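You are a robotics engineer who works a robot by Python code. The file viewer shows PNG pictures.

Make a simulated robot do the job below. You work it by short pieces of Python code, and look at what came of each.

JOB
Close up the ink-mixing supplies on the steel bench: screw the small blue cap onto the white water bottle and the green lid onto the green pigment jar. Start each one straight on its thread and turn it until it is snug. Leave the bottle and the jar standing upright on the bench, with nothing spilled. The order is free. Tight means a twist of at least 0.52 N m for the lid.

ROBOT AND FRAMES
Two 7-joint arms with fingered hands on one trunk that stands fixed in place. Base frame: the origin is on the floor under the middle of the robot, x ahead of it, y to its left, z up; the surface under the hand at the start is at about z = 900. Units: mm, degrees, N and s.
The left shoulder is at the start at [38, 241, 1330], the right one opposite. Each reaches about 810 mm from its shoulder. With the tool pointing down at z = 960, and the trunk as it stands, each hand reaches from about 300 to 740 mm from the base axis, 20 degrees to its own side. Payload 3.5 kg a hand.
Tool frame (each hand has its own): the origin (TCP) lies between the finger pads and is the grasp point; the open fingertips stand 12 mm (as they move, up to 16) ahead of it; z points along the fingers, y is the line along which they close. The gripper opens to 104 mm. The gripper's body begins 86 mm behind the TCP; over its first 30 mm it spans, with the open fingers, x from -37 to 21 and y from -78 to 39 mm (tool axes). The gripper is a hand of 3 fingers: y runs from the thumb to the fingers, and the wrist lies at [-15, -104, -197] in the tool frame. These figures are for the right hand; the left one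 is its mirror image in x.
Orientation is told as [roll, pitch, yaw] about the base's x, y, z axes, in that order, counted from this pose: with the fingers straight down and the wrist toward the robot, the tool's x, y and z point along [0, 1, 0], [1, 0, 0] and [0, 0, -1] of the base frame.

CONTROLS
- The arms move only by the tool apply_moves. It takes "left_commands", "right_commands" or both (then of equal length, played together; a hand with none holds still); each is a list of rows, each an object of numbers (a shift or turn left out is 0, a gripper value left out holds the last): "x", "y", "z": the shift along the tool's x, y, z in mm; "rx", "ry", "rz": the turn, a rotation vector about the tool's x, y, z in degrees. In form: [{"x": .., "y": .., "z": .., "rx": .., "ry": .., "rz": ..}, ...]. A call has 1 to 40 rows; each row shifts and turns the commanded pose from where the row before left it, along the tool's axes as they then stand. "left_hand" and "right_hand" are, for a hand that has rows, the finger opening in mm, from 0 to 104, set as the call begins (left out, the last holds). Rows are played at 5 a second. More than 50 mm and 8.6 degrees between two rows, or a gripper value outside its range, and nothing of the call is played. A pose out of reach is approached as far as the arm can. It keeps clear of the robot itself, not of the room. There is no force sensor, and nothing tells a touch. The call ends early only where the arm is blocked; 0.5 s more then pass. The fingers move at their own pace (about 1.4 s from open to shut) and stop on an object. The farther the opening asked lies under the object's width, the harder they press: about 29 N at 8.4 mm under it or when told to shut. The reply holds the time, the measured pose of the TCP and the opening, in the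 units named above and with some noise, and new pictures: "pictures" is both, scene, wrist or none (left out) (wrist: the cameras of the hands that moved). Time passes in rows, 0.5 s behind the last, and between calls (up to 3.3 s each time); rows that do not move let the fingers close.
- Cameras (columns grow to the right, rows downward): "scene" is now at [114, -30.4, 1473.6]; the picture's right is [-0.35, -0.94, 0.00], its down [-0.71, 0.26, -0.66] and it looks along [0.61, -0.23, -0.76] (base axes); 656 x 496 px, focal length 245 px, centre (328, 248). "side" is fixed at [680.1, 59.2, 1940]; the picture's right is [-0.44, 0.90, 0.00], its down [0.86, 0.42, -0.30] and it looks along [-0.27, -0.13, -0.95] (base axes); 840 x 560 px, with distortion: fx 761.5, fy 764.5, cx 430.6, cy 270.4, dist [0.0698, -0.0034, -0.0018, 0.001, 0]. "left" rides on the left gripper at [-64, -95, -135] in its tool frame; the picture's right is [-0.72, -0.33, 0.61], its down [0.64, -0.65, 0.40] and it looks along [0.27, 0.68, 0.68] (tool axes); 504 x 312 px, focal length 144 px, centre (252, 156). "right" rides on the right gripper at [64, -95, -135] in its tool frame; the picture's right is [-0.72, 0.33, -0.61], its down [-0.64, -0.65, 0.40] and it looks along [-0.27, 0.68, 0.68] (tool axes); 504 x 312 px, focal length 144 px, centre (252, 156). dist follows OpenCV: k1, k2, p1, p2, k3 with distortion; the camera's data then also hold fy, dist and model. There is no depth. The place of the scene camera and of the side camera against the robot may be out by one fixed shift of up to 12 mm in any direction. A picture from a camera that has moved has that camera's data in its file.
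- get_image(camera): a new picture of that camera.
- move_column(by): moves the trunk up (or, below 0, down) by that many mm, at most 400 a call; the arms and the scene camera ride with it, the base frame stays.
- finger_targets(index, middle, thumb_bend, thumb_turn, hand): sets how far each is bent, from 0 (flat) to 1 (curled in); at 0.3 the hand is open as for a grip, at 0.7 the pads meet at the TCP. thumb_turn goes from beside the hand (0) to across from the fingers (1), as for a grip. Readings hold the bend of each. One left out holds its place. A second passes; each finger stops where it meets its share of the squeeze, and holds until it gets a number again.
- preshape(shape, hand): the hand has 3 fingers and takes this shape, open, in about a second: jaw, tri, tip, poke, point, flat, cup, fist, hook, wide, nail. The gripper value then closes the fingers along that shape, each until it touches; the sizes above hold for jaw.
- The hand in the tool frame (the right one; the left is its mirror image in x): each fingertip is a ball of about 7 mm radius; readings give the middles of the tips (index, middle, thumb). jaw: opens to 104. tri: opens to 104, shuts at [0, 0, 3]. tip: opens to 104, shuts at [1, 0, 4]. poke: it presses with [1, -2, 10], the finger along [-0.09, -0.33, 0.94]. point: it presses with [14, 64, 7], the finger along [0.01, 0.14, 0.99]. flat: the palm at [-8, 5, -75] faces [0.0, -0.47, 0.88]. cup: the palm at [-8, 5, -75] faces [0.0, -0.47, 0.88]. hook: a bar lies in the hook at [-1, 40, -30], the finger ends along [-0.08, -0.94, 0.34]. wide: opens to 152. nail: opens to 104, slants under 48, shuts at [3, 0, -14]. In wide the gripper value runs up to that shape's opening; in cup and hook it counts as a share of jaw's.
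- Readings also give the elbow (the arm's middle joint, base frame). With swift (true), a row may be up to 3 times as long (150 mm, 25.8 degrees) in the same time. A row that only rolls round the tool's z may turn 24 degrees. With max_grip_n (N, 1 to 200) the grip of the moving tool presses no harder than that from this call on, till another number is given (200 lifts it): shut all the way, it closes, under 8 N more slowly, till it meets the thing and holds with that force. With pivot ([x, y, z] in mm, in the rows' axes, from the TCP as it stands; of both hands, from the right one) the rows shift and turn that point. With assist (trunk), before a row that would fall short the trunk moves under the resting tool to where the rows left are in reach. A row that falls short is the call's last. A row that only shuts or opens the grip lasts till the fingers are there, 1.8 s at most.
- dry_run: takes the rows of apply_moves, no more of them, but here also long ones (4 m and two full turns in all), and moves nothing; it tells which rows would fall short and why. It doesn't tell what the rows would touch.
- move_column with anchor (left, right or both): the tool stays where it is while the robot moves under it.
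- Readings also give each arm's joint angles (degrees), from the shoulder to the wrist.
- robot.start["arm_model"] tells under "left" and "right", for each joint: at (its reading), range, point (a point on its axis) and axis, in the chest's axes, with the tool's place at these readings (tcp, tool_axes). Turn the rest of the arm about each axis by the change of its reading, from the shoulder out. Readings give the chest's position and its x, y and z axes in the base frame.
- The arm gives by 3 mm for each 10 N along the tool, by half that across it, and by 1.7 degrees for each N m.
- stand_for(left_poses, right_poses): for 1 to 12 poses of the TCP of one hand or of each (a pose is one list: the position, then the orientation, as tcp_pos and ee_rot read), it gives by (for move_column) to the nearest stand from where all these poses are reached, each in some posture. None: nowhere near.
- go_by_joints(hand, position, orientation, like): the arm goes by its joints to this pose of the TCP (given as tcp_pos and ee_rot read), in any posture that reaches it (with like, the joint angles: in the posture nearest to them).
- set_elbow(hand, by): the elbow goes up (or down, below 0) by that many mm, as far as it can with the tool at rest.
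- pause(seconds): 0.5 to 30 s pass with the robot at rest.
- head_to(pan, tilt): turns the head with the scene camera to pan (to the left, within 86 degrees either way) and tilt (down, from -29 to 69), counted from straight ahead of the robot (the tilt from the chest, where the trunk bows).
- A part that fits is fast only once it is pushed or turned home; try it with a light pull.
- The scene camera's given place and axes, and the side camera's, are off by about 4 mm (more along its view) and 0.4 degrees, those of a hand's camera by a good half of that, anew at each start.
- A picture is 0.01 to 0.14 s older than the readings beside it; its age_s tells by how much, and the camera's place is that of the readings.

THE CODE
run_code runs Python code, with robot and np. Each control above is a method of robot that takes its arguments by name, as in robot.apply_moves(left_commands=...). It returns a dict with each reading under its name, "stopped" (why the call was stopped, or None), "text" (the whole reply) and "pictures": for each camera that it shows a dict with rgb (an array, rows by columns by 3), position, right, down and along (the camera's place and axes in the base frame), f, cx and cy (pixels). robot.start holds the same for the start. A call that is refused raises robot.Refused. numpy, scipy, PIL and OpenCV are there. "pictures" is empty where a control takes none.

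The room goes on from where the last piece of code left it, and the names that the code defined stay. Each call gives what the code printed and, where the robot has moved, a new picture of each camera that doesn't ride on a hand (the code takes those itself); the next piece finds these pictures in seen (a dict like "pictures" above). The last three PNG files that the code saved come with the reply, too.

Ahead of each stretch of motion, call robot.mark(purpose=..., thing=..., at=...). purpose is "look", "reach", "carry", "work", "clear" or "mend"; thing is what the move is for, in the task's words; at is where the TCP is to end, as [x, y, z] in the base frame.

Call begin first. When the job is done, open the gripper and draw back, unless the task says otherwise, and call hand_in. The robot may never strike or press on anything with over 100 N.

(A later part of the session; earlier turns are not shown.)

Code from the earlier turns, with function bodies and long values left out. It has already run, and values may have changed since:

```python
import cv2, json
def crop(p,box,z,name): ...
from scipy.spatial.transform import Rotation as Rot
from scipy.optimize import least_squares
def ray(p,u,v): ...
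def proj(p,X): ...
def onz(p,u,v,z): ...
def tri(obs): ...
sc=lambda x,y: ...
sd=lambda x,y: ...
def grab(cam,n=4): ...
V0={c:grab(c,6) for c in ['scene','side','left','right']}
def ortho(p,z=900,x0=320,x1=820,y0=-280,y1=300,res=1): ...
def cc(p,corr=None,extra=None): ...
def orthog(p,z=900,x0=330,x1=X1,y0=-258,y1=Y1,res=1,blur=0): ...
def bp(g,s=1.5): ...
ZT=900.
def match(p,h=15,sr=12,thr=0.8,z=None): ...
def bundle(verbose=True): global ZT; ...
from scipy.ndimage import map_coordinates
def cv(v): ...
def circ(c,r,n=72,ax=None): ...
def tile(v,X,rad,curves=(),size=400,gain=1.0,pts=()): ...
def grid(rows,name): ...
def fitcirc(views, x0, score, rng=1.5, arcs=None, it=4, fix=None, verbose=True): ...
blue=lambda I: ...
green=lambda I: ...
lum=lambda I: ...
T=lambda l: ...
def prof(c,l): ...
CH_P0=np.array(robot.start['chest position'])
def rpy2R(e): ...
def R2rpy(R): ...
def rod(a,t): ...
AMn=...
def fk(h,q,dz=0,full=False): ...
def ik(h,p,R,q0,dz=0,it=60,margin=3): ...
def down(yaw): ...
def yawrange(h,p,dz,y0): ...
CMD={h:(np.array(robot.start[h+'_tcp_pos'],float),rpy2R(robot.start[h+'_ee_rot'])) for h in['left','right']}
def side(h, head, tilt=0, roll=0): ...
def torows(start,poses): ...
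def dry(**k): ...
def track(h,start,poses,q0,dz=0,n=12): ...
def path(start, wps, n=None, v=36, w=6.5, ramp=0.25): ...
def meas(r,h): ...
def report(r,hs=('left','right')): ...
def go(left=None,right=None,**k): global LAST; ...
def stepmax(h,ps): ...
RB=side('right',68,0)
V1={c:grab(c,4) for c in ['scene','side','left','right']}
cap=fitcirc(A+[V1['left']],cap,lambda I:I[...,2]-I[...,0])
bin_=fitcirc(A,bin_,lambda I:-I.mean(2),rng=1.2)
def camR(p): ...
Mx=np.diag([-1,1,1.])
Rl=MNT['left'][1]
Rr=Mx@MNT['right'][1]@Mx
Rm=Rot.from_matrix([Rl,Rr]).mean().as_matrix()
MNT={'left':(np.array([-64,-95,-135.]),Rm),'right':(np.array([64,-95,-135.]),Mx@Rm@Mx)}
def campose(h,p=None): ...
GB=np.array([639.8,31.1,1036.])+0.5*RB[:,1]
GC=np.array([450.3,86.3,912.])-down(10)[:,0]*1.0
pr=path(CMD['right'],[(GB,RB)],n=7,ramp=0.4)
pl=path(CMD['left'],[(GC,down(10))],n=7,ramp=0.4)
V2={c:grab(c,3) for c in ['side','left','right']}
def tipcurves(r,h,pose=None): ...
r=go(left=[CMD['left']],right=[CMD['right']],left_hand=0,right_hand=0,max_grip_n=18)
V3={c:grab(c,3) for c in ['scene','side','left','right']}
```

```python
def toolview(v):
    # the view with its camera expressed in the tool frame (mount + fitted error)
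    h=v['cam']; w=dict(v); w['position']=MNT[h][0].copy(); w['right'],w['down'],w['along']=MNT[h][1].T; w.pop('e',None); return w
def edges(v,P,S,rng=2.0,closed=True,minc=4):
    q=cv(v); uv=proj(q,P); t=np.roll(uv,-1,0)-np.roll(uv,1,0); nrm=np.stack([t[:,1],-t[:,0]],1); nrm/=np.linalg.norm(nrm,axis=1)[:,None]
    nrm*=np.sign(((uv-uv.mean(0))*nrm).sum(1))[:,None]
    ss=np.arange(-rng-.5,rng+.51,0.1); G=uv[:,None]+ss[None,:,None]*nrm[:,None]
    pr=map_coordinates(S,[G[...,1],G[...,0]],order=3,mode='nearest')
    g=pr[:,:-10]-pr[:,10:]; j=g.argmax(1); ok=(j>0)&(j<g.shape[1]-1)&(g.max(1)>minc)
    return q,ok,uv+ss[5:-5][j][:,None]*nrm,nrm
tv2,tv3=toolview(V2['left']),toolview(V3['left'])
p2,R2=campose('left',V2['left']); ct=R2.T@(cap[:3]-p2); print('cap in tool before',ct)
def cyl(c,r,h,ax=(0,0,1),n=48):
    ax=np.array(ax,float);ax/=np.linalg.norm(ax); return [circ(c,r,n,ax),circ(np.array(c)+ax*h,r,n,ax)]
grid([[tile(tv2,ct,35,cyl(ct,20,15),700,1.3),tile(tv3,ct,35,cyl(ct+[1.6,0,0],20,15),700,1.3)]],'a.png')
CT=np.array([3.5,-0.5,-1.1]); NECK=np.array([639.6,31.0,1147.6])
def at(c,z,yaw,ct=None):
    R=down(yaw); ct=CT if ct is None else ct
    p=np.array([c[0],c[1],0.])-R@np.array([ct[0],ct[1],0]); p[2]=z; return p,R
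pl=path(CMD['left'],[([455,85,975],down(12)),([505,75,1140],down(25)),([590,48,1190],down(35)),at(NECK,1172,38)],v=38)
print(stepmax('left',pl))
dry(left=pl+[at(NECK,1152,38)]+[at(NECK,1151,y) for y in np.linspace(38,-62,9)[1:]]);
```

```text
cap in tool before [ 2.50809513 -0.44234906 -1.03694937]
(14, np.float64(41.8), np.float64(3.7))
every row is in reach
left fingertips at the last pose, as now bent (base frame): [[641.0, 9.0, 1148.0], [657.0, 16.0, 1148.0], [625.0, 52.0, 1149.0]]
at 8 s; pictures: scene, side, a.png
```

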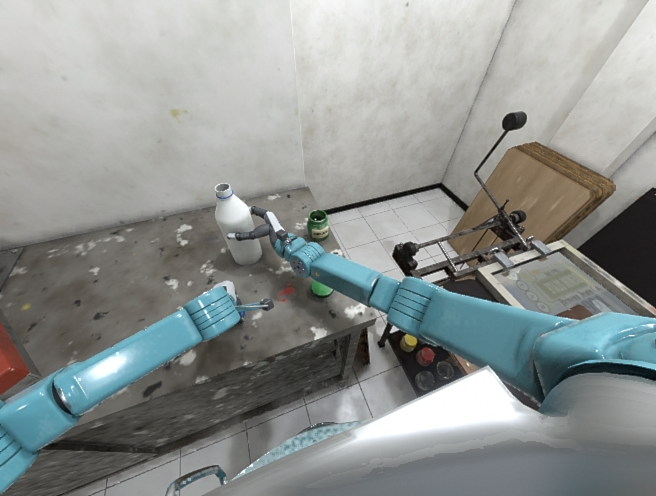

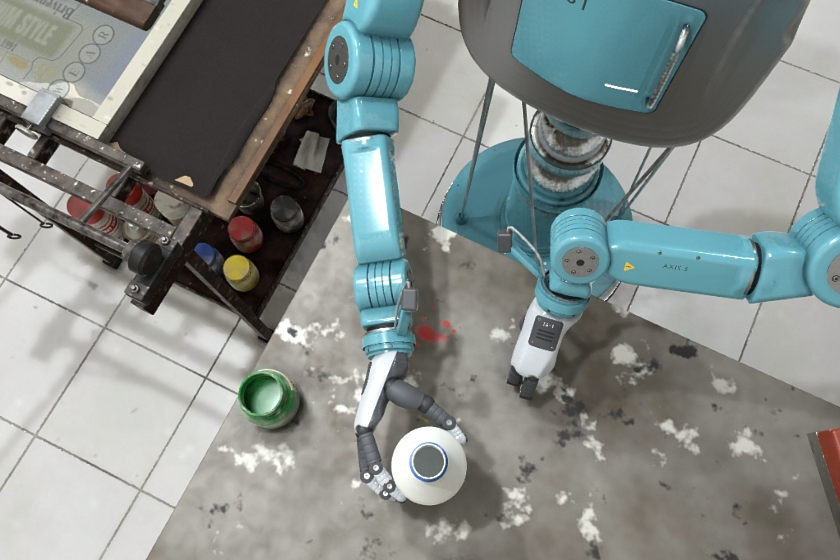

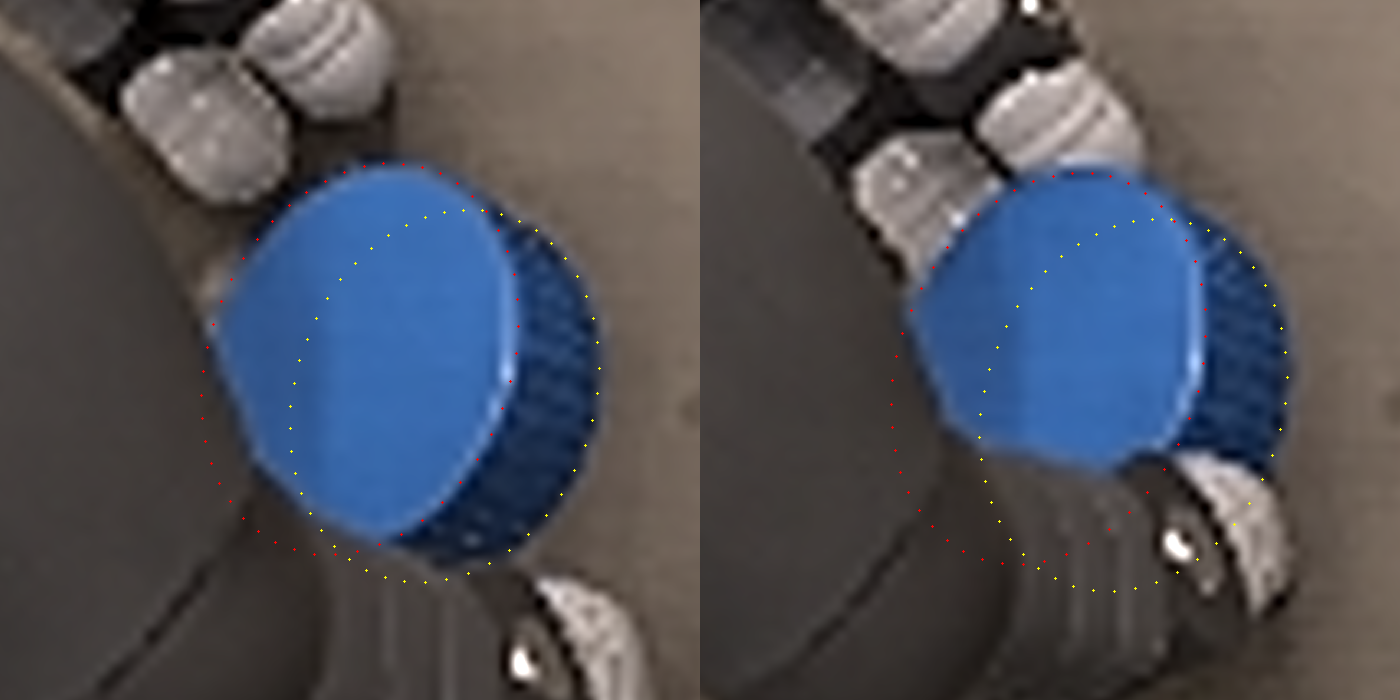

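```python
CT=np.array([3.5,0.0,-1.1])
pl=path(CMD['left'],[([455,85,975],down(12)),([505,75,1140],down(25)),([590,48,1190],down(35)),at(NECK,1172,38)],v=34,ramp=0.3)
robot.mark(purpose='carry',thing='small blue cap onto the white water bottle',at=at(NECK,1153,38)[0].round(1).tolist())
r=go(left=pl)
def look(cams=('scene','side','left','right'),n=4):
    V={c:grab(c,n) for c in cams}
    for h in['left','right']:
        if h in V:
            p,R=campose(h,V[h]); V[h+'_pose']=(p,R); print(h,'cam-pose',p.round(1),R2rpy(R).round(2),'dp',(p-CMD[h][0]).round(1),'drot',np.degrees(Rot.from_matrix(R@CMD[h][1].T).as_rotvec()).round(2))
    return V
V4=look()
p,R=V4['left_pose']; cw=p+R@CT; print('cap world',cw)
cur=cyl(cw,20,15,R[:,2],36)+prof(NECK,[(1147.6,17.5),(1132,20)])
grid([[tile(V4[c],NECK+[0,0,10],45,cur,480) for c in['scene','left','right']],[tile(V4[c],NECK+[0,0,10],45,[],480) for c in['scene','left','right']]],'a.png')
```

```text
t 11.6 stopped None chest [17.7, 0.3, 1330.4]
left [ 641.9   29.9 1172.3] [-0.3, 0.0, 38.4] dp [0.1 1.7 0.3] drot [-0.24 -0.19  0.4 ] open 30.6 
   tips [[-5.7, 20.5, 4.7], [11.4, 21.8, 4.4], [-0.3, -24.3, 3.3]] q [95.2, -13.6, -81.6, 28.5, 47.8, -88.5, 78.9] elbow [326.1, 143.2, 1346.7]
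right [ 639.    30.7 1035.3] [89.9, 0.1, -22.0] dp [-1.3 -0.2 -0.7] drot [-0.06  0.13  0.  ] open 76.8 
   tips [[5.8, 44.3, 3.7], [-10.9, 44.9, 3.1], [0.7, -46.9, 2.8]] q [40.4, 5.7, -49.4, 53.0, -135.2, -12.0, -102.8] elbow [241.1, -248.5, 1101.8]
left cam-pose [ 642.1   30.5 1172.5] [-0.28 -0.17 38.18] dp [0.3 2.2 0.5] drot [-0.11 -0.31  0.18]
right cam-pose [ 639.8   30.5 1034.3] [ 8.987e+01  3.000e-02 -2.199e+01] dp [-0.5 -0.4 -1.7] drot [-0.11  0.08  0.01]
cap world [ 639.88325238   33.21643098 1173.55977404]
at 12 s; pictures: scene, side, a.png
```

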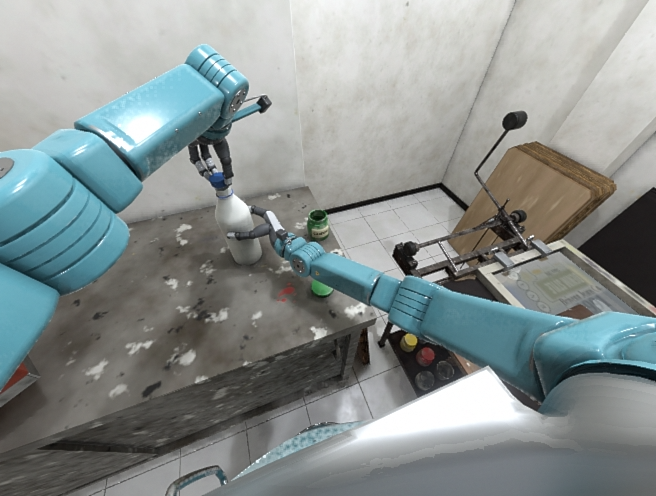

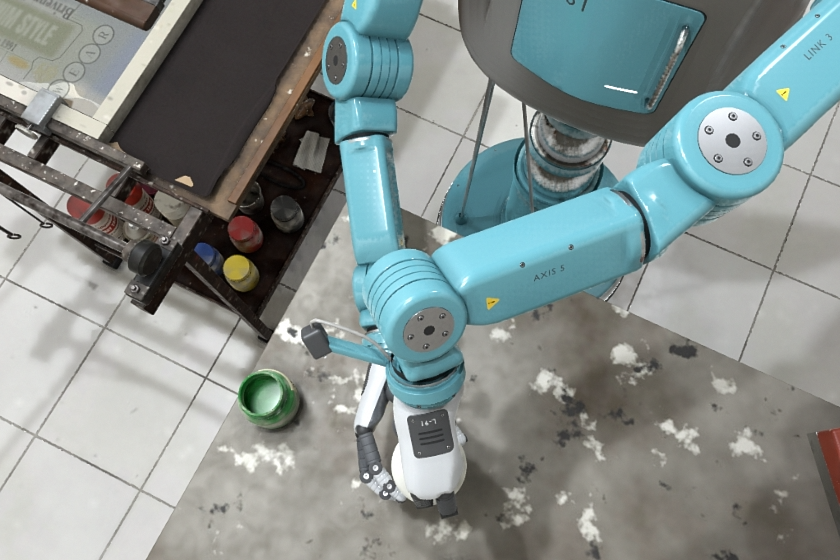

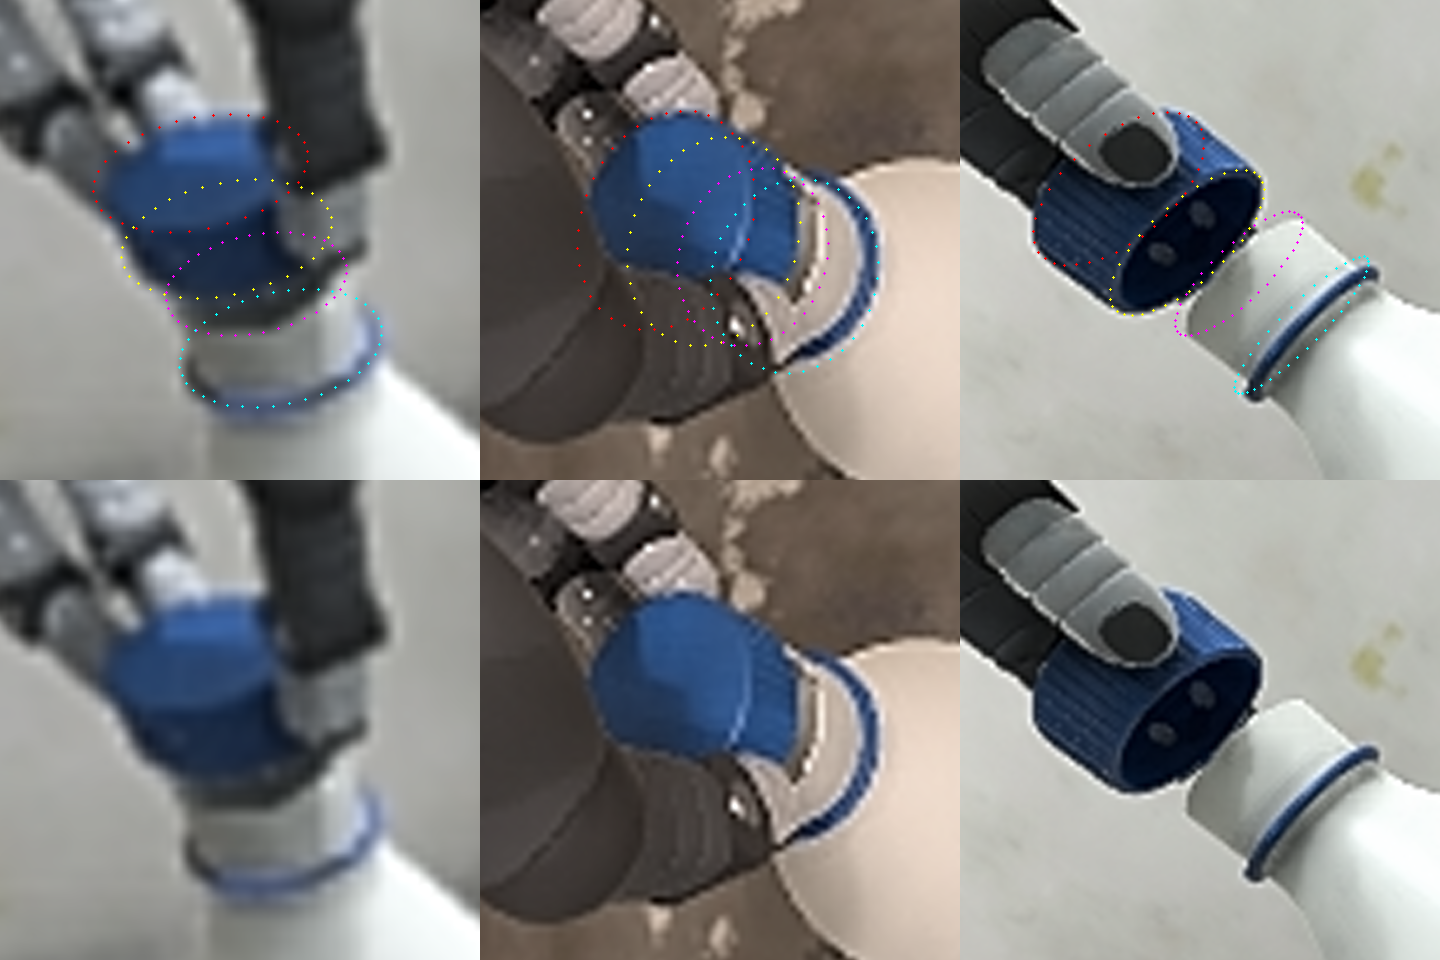

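```python
from scipy.spatial import ConvexHull
def axis_of(x): return np.array([np.tan(np.radians(x[3])),np.tan(np.radians(x[4])),1.])
def hull_of(q,x,rings):
    ax=axis_of(x);ax/=np.linalg.norm(ax)
    uv=np.concatenate([proj(q,circ(np.array(x[:3])+ax*dz,r_,120,ax)) for dz,r_ in rings]); return uv,ConvexHull(uv)
def sil_edges(v,x,rings,S,rng,keep,minc=8,step=0.7):
    q=cv(v); uv,H=hull_of(q,x,rings); poly=uv[H.vertices]; poly=np.vstack([poly,poly[:1]])
    s=np.concatenate([[0],np.cumsum(np.linalg.norm(np.diff(poly,axis=0),axis=1))]); t=np.arange(0,s[-1],step)
    pts=np.stack([np.interp(t,s,poly[:,0]),np.interp(t,s,poly[:,1])],1)
    nrm=H.equations[(pts@H.equations[:,:2].T+H.equations[:,2]).argmax(1),:2]
    ss=np.arange(-rng-.5,rng+.51,0.1); G=pts[:,None]+ss[None,:,None]*nrm[:,None]
    pr=map_coordinates(S,[G[...,1],G[...,0]],order=3,mode='nearest')
    g=pr[:,:-10]-pr[:,10:]; j=g.argmax(1); ok=(j>0)&(j<g.shape[1]-1)&(g.max(1)>minc)
    e=pts+ss[5:-5][j][:,None]*nrm
    samp=lambda d:np.stack([map_coordinates(v['img'][...,k],[(e+d*nrm)[:,1],(e+d*nrm)[:,0]],order=1,mode='nearest') for k in range(3)],1)
    ok&=keep(samp(-1.3),samp(1.5),e)
    return q,e[ok]
def fit_sil(specs,x0,rings,prior,rng=1.8,it=4,dr=True):
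    x0=np.array(list(x0)+[0.],float); x=x0.copy(); prior=np.array(list(prior)+[0.5 if dr else 1e-3])
    RG=lambda x:[(a,b+x[5]) for a,b in rings]
    for k in range(it):
        obs=[sil_edges(v,x,RG(x),S,rng,keep)+(w,) for v,S,keep,w in specs]
        def res(y):
            out=[]
            for q,e,w in obs:
                if len(e)==0: continue
                uv,H=hull_of(q,y,RG(y)); d=(e@H.equations[:,:2].T+H.equations[:,2]).max(1)/0.3
                out.append(w*np.sign(d)*np.sqrt(np.log1p(d*d)))
            return np.concatenate(out+[(y-x0)/prior])
        s=least_squares(res,x,diff_step=None,x_scale=1.0); x=s.x
    print('fit',x.round(2),'sd',np.sqrt(np.diag(np.linalg.inv(s.jac.T@s.jac))).round(2),[len(o[1]) for o in obs])
    return x,obs
def tile2(v,X,rad,curves,e,size=480,gain=1.):
    im=tile(v,X,rad,curves,size,gain)
    q=cv(v); c=proj(q,X)[0]; d=np.linalg.norm(np.array(X)-q['position']); zc=(np.array(X)-q['position'])@q['along']; s=size/(2*rad*q['f']/zc*np.sqrt(d/zc))
    for u,w_ in (e-c)*s+size/2: cv2.circle(im,(int(round(u)),int(round(w_))),1,(0,255,0),-1)
    return im
isblue=lambda c:(c[:,2]-c[:,0]>15)
def capspecs(V):
    return [(V['right'],-V['right']['img'][...,0],lambda i,o,e:isblue(i)&(o[:,0]>150),1),
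            (V['left'],-V['left']['img'][...,0],lambda i,o,e:isblue(i)&(o[:,0]>75)&~isblue(o),0.7),
            (V['scene'],-V['scene']['img'][...,0],lambda i,o,e:isblue(i)&(o[:,0]>130),0.4)]
xc,ob=fit_sil(capspecs(V4),[*cw,0,0],[(0,19.5),(-0.7,20),(-15,20)],[3,3,3,5,5])
def ringspecs(V):
    return [(V[c],-V[c]['img'][...,0],lambda i,o,e:(i[:,2]-i[:,0]>5)&(o[:,0]>130)&(i[:,0]<140),w) for c,w in(('right',1),('left',1),('scene',0.4))]
xr,ob2=fit_sil(ringspecs(V4),[639.6,31,1133,0,0],[(0,20),(-2,20)],[3,3,3,.3,.3])
cur=cyl(xc[:3],20,15,-axis_of(xc),36)+prof(xr,[(1147.6,17),(xr[2],20+xr[5])])
grid([[tile2(V4[c],NECK+[0,0,10],45,cur,np.vstack([ob[i][1],ob2[i][1]])) for i,c in enumerate(['right','left','scene'])]],'a.png')
print('cap in tool',R.T@(xc[:3]-p))
```

```text
fit [6.40000e+02 3.32900e+01 1.17407e+03 1.00000e+00 1.43000e+00 1.00000e-01] sd [0.12 0.08 0.07 0.32 0.33 0.03] [117, 70, 30]
fit [ 6.41950e+02  3.26100e+01  1.13059e+03 -2.00000e-02 -2.80000e-01
 -3.00000e-01] sd [0.11 0.11 0.08 0.23 0.22 0.09] [65, 50, 13]
cap in tool [ 3.48324632  0.14007737 -1.61161071]
at 12 s; pictures: a.png
```

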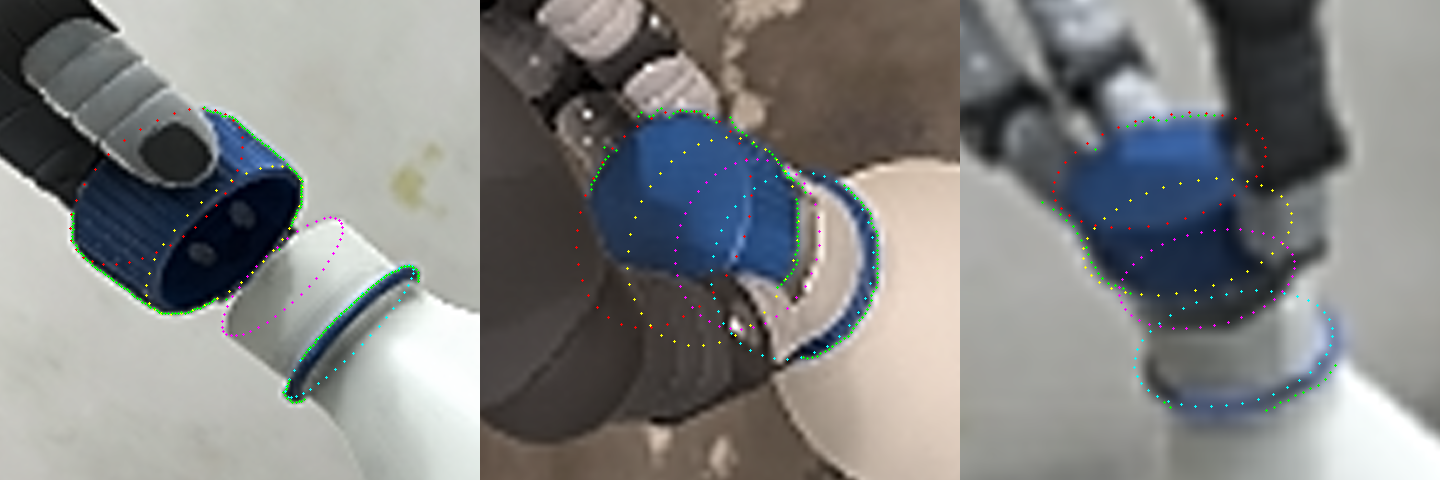

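```python
np.set_printoptions(suppress=True)
rb=lambda v:(v,-v['img'][...,0],lambda i,o,e:(i[:,2]-i[:,0]>5)&(o[:,0]>120),1)
def ringends(v,x0):
    pass
c1=prof([639.6,31],[(1147.6,17),(1132.5,20),(1130,20)]); c2=prof([641.5,32.4],[(1147,17),(1131.5,20),(1129,20)])
Z=NECK-[0,0,8]
grid([[tile(v,Z,28,c1,480) for v in(V3['right'],V4['right'],V4['left'])],[tile(v,Z,28,c2,480) for v in(V3['right'],V4['right'],V4['left'])],[tile(v,Z,28,c1,480) for v in(V1['right'],V0['right'],V0['left'])]],'a.png')
```

```text
at 12 s; pictures: a.png
```

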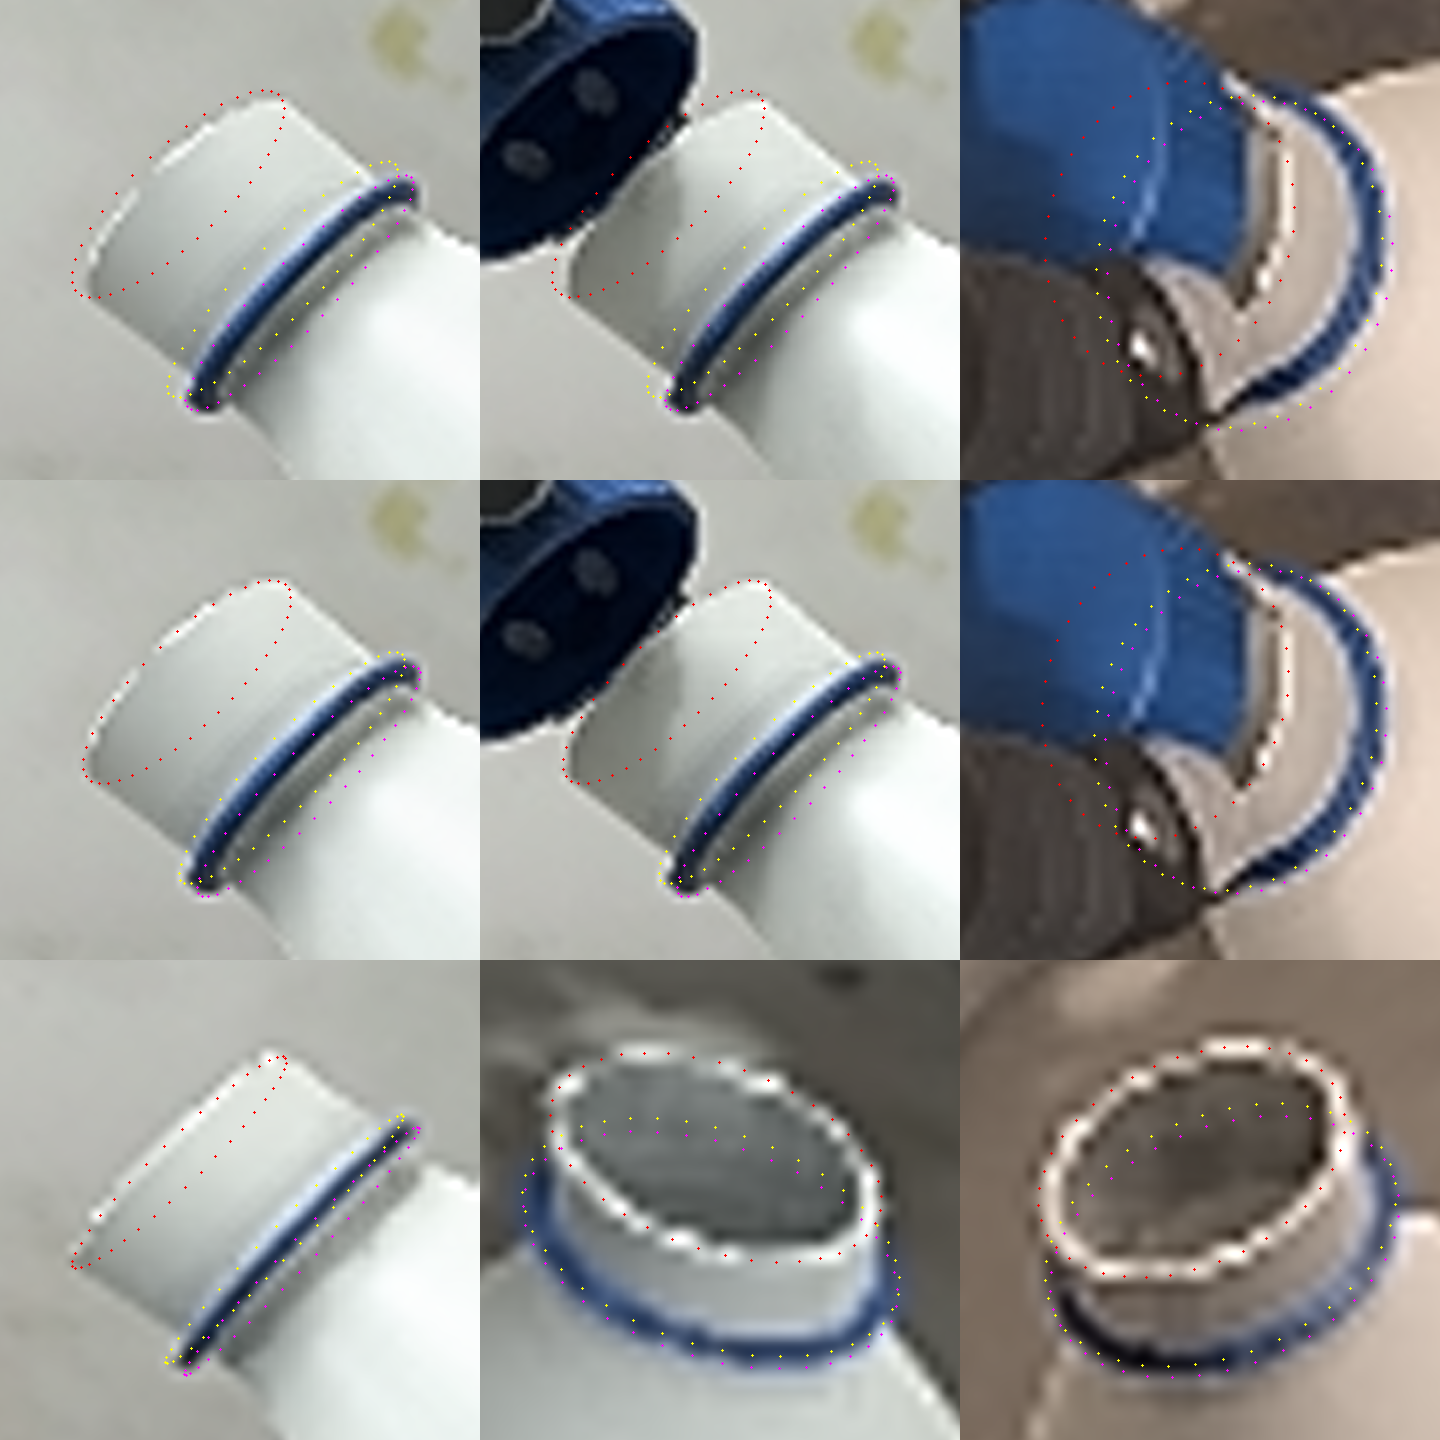

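```python
p,R=V4['left_pose']
CMD['left']=(p.copy(),rpy2R([-0.28,-0.1,38.25]))
CT=R.T@(xc[:3]-p)
ax=np.array([np.tan(np.radians(0.7)),np.tan(np.radians(1.1)),1.]);ax/=np.linalg.norm(ax)
AXT=R.T@ax   # cap's up axis in the tool frame
def align(a,b):
    k=np.cross(a,b);s=np.linalg.norm(k)
    return np.eye(3) if s<1e-9 else Rot.from_rotvec(k/s*np.arctan2(s,a@b)).as_matrix()
def capat(c,ztop,yaw,ct=None,axt=None):
    ct=CT if ct is None else ct; axt=AXT if axt is None else axt
    R=down(yaw); R=align(R@axt,np.array([0,0,1.]))@R
    return np.array([c[0],c[1],ztop])-R@ct,R
NECK=np.array([641.8,32.5,1146.8])
pl=[capat(NECK+[-0.8,0.2,0],1171,38),capat(NECK,1166.5,38),capat(NECK,1162,38),capat(NECK,1158.5,38),capat(NECK,1156,38)]
r=go(left=pl)
def capcheck(V,x0):
    xc,ob=fit_sil(capspecs(V),x0,[(0,19.6),(-0.7,20.1),(-15,20.1)],[3,3,3,3,3],dr=False)
    p,R=V['left_pose']; print('cap in tool',(R.T@(xc[:3]-p)).round(2))
    cur=cyl(xc[:3],20,15,-axis_of(xc),36)+prof(NECK,[(1130.6,19.7)])
    grid([[tile2(V[c],NECK,40,cur,ob[i][1]) for i,c in enumerate(['right','left','scene'])],[tile(V[c],NECK,40,[],480) for c in['right','left','scene']]],'a.png')
    return xc
V5=look(); p,R=V5['left_pose']; xc=capcheck(V5,[*(p+R@CT),0,0])
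```

```text
t 13.0 stopped None chest [17.7, 0.0, 1330.4]
left [ 644.2   28.9 1155.8] [0.2, -1.3, 37.9] dp [ 0.3 -0.8  1.4] drot [-0.03  0.11 -0.1 ] open 30.7 
   tips [[-5.7, 20.5, 4.7], [11.4, 21.8, 4.4], [-0.3, -24.3, 3.3]] q [93.3, -14.0, -82.7, 28.3, 46.1, -87.0, 79.8] elbow [323.9, 141.3, 1333.9]
right [ 639.    30.6 1035.3] [89.9, 0.1, -22.0] dp [-1.3 -0.3 -0.7] drot [-0.06  0.13  0.  ] open 76.8 
   tips [[5.8, 44.3, 3.7], [-10.9, 44.9, 3.1], [0.7, -46.9, 2.8]] q [40.5, 5.7, -49.4, 53.0, -135.2, -12.0, -102.8] elbow [241.1, -248.5, 1101.8]
left cam-pose [ 643.1   28.9 1155.6] [ 0.21 -1.29 37.92] dp [-0.8 -0.8  1.2] drot [-0.03  0.12 -0.08]
right cam-pose [ 639.7   30.3 1034.4] [ 89.88   0.04 -21.99] dp [-0.5 -0.6 -1.6] drot [-0.1   0.08  0.01]
fit [ 641.88   31.84 1156.37    0.33   -1.35   -0.  ] sd [0.2  0.14 0.11 0.74 0.64 0.  ] [68, 68, 29]
cap in tool [ 3.06  0.88 -0.73]
at 13 s; pictures: scene, side, a.png
```

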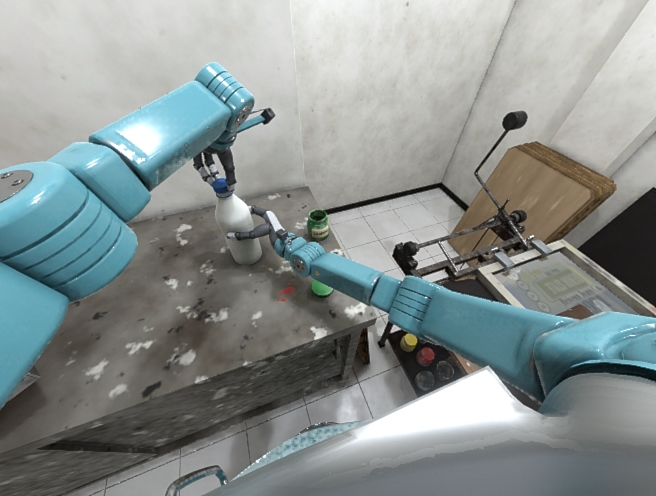

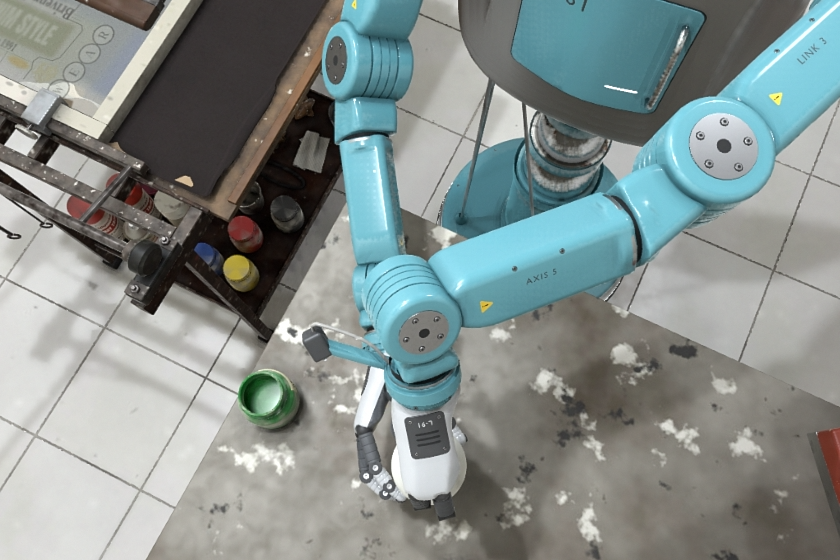

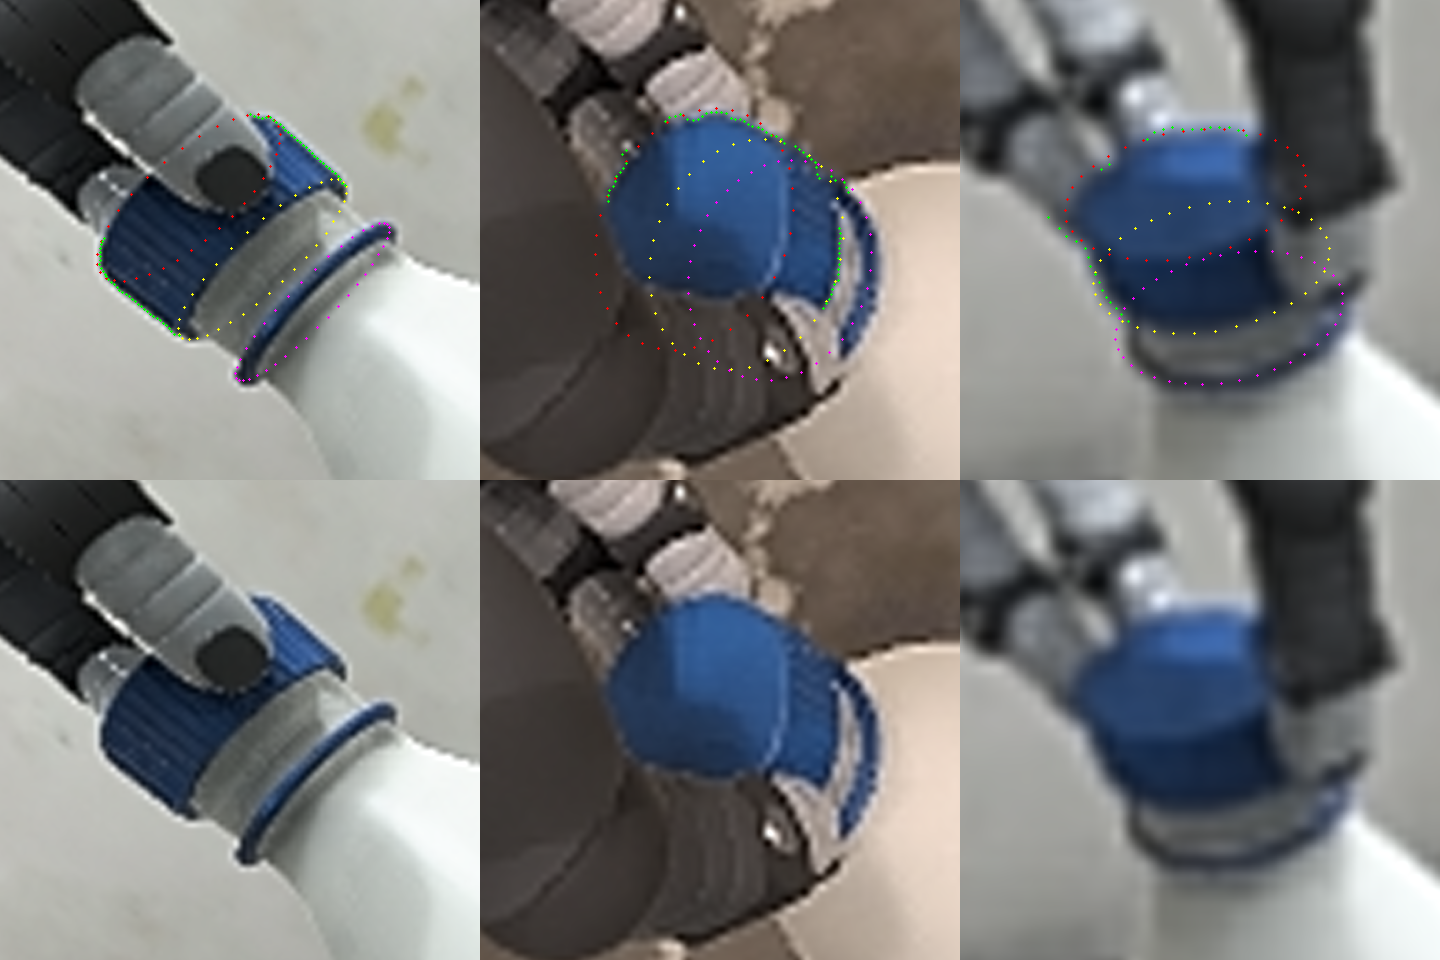

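```python
def unwrap(v,c,r_,z0,z1,half=70,res=0.1,da=0.25):
    q=cv(v); a0=np.arctan2(q['position'][1]-c[1],q['position'][0]-c[0])
    a=a0+np.radians(np.arange(-half,half,da)); z=np.arange(z1,z0,-res); Z,A_=np.meshgrid(z,a,indexing='ij')
    uv=proj(q,np.stack([c[0]+r_*np.cos(A_).ravel(),c[1]+r_*np.sin(A_).ravel(),Z.ravel()],1)).reshape(Z.shape+(2,)).astype(np.float32)
    return cv2.remap(v['img'].astype(np.float32),uv[...,0],uv[...,1],cv2.INTER_CUBIC),z,np.degrees(a)
def capgap(V):
    U,z,a=unwrap(V['right'],NECK,20,1124,1162); out=[]
    for i0 in (60,160,260,360,460):
        pr_=U[:,i0:i0+40,0].mean(1); g=pr_[10:]-pr_[:-10]; zz=z[5:-5]
        m=(zz>1131.5)&(zz<1146); out.append(round(float(zz[m][g[m].argmax()]),1))
    print('cap lower edge',out); return np.clip(U*1.2,0,255).astype(np.uint8)
u5=capgap(V5)
r=go(left=[capat(NECK,1153.5,38),capat(NECK,1151,38)])
V6=look(); u6=capgap(V6); p,R=V6['left_pose']; xc=capcheck(V6,[*(p+R@CT),0,0])
grid([[u5,u6]],'b.png')
```

```text
cap lower edge [1140.1, 1140.3, 1140.4, 1140.2, 1139.9]
t 13.6 stopped None chest [17.6, 0.0, 1330.4]
left [ 642.9   29.3 1150.8] [0.2, -1.3, 37.9] dp [-1.  -0.4  1.4] drot [-0.03  0.11 -0.1 ] open 30.7 
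   tips [[-5.6, 19.0, 3.8], [11.4, 21.8, 4.4], [-0.3, -24.3, 3.3]] q [92.8, -13.9, -82.8, 28.7, 45.9, -86.9, 80.2] elbow [322.5, 140.5, 1331.5]
right [ 639.    30.6 1035.3] [89.9, 0.1, -22.0] dp [-1.3 -0.3 -0.7] drot [-0.06  0.13  0.  ] open 76.8 
   tips [[5.8, 44.3, 3.7], [-10.9, 44.9, 3.1], [0.7, -46.9, 2.8]] q [40.5, 5.7, -49.4, 53.0, -135.2, -12.0, -102.8] elbow [241.1, -248.5, 1101.8]
left cam-pose [ 643.3   29.6 1152. ] [ 0.18 -1.44 37.8 ] dp [-0.5 -0.1  2.7] drot [ 0.04 -0.02 -0.2 ]
right cam-pose [ 639.7   30.3 1034.3] [ 89.88   0.04 -21.99] dp [-0.5 -0.6 -1.7] drot [-0.1   0.09  0.01]
cap lower edge [1137.4, 1137.9, 1137.6, 1137.3, 1136.8]
fit [ 641.53   31.86 1153.39    0.36   -1.05   -0.  ] sd [0.26 0.2  0.13 0.89 0.82 0.  ] [67, 47, 29]
cap in tool [ 2.91 -0.   -1.35]
at 14 s; pictures: scene, side, a.png, b.png
```

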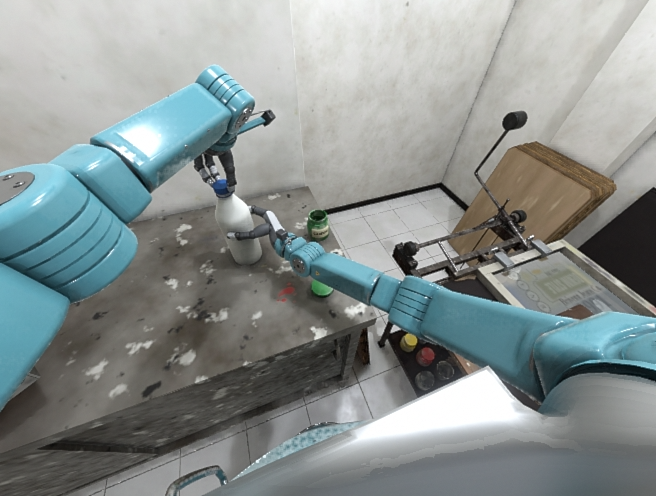

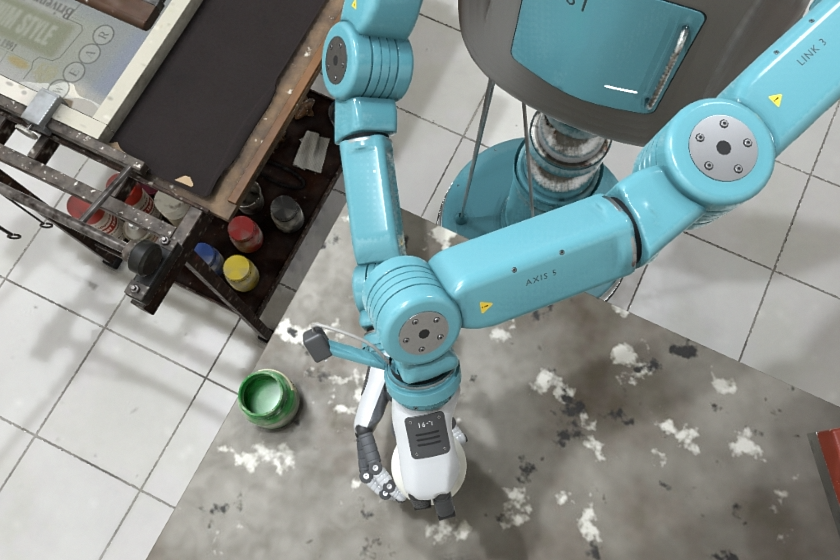

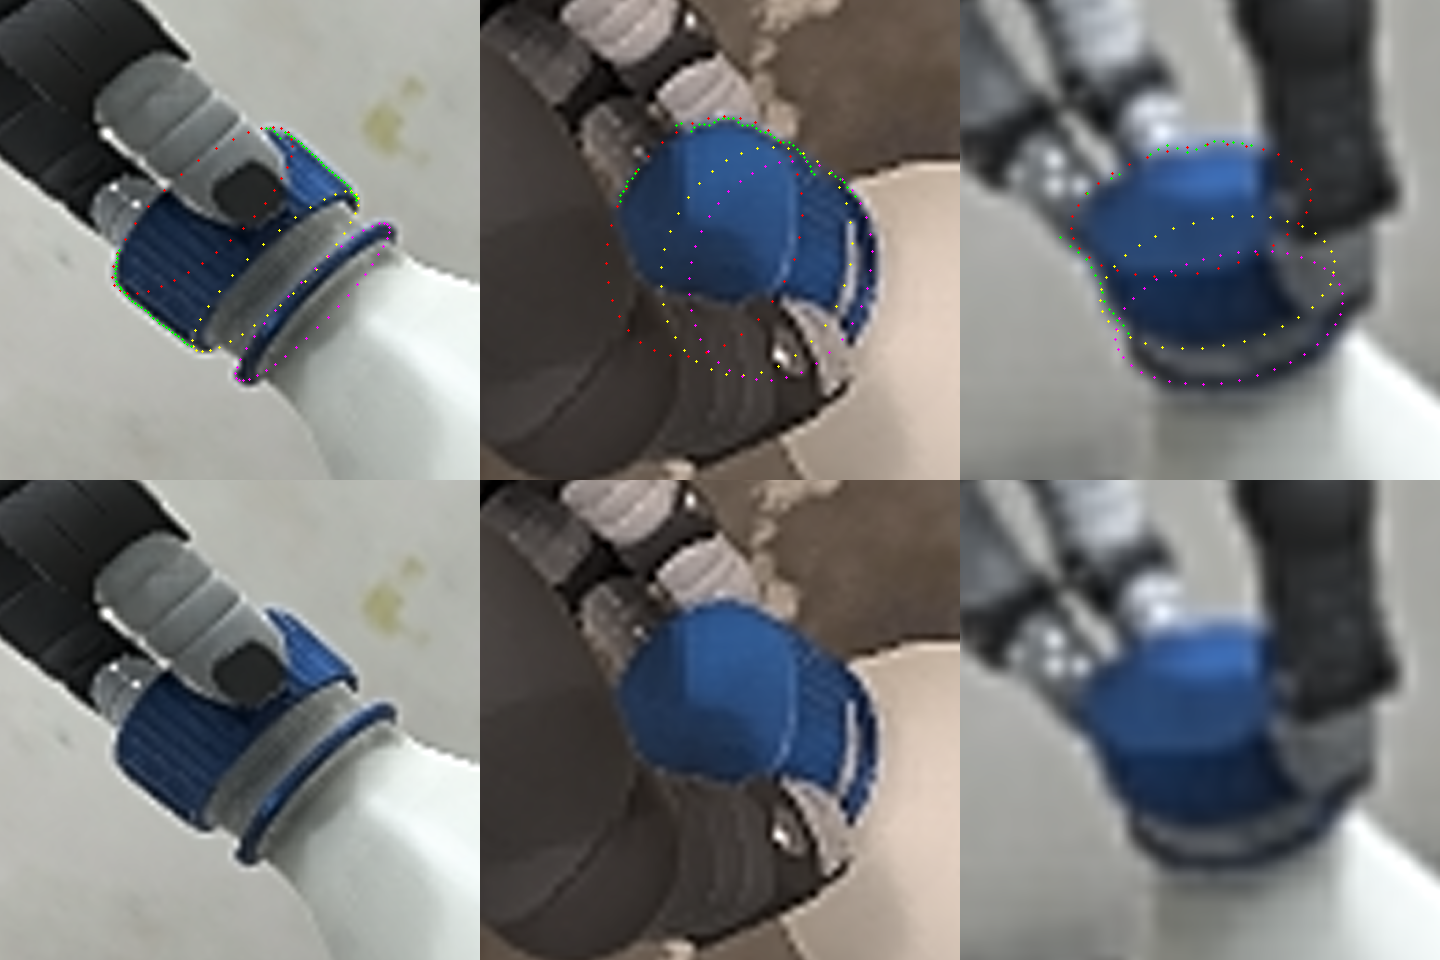

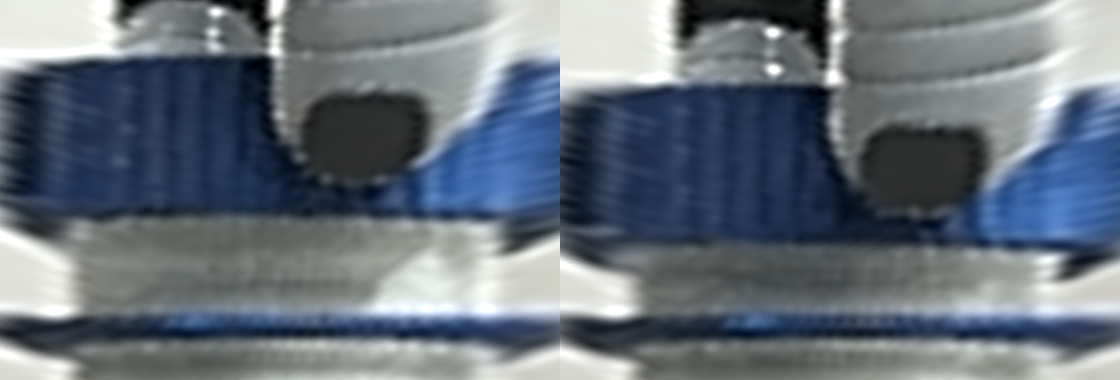

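```python
def stroke(c,z0,z1,y0,y1,w=8.3,ramp=0.15,**k):
    n=max(1,int(np.ceil(abs(y1-y0)/w/(1-ramp))))
    tt=np.linspace(0,1,2001); vel=np.minimum(1,np.minimum(tt,1-tt)/max(ramp,1e-6)); u=np.cumsum(vel); u=(u-u[0])/(u[-1]-u[0])
    return [capat(c,z0+(z1-z0)*t,y0+(y1-y0)*t,**k) for t in np.interp(np.arange(1,n+1)/n,tt,u)]
pl=stroke(NECK,1151,1150,38,-62); print(stepmax('left',pl))
robot.mark(purpose='work',thing='screw the small blue cap onto the white water bottle',at=pl[-1][0].round(1).tolist())
r=go(left=pl)
V7=look(); u7=capgap(V7); p,R=V7['left_pose']; xc=capcheck(V7,[*(p+R@CT),0,0])
grid([[u6,u7]],'b.png')
```

```text
(15, np.float64(0.5), np.float64(7.8))
t 17.2 stopped None chest [17.3, 0.0, 1330.9]
left [ 636.1   30.9 1149.7] [0.3, -1.4, -62.0] dp [-2.6 -0.1  1.3] drot [ 0.07 -0.13  0.01] open 31.0 
   tips [[-5.6, 19.0, 3.8], [11.4, 21.8, 4.4], [-1.2, -25.1, 2.7]] q [87.7, 4.0, -65.8, 33.9, 89.7, -67.2, -38.0] elbow [339.5, 233.9, 1312.3]
right [ 639.2   30.6 1035.4] [89.9, 0.3, -22.1] dp [-1.1 -0.3 -0.6] drot [ 0.02  0.32 -0.1 ] open 77.6 
   tips [[6.0, 44.7, 4.0], [-11.5, 46.6, 4.3], [0.3, -45.8, 2.5]] q [40.5, 5.6, -49.4, 52.8, -135.1, -12.0, -102.8] elbow [237.5, -250.2, 1103.6]
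left cam-pose [ 636.1   28.3 1151.4] [  0.23  -1.45 -62.11] dp [-2.6 -2.6  3. ] drot [-0.01 -0.09 -0.11]
right cam-pose [ 639.9   30.3 1034.5] [ 89.86   0.13 -22.09] dp [-0.4 -0.6 -1.5] drot [-0.08  0.17 -0.09]
cap lower edge [1132.0, 1135.4, 1135.5, 1135.4, 1135.7]
fit [ 638.56   30.04 1153.45   -0.31    0.11   -0.  ] sd [0.23 0.16 0.21 1.27 0.9  0.  ] [12, 46, 40]
cap in tool [ 3.01 -0.29 -2.04]
at 17 s; pictures: scene, side, a.png, b.png
```

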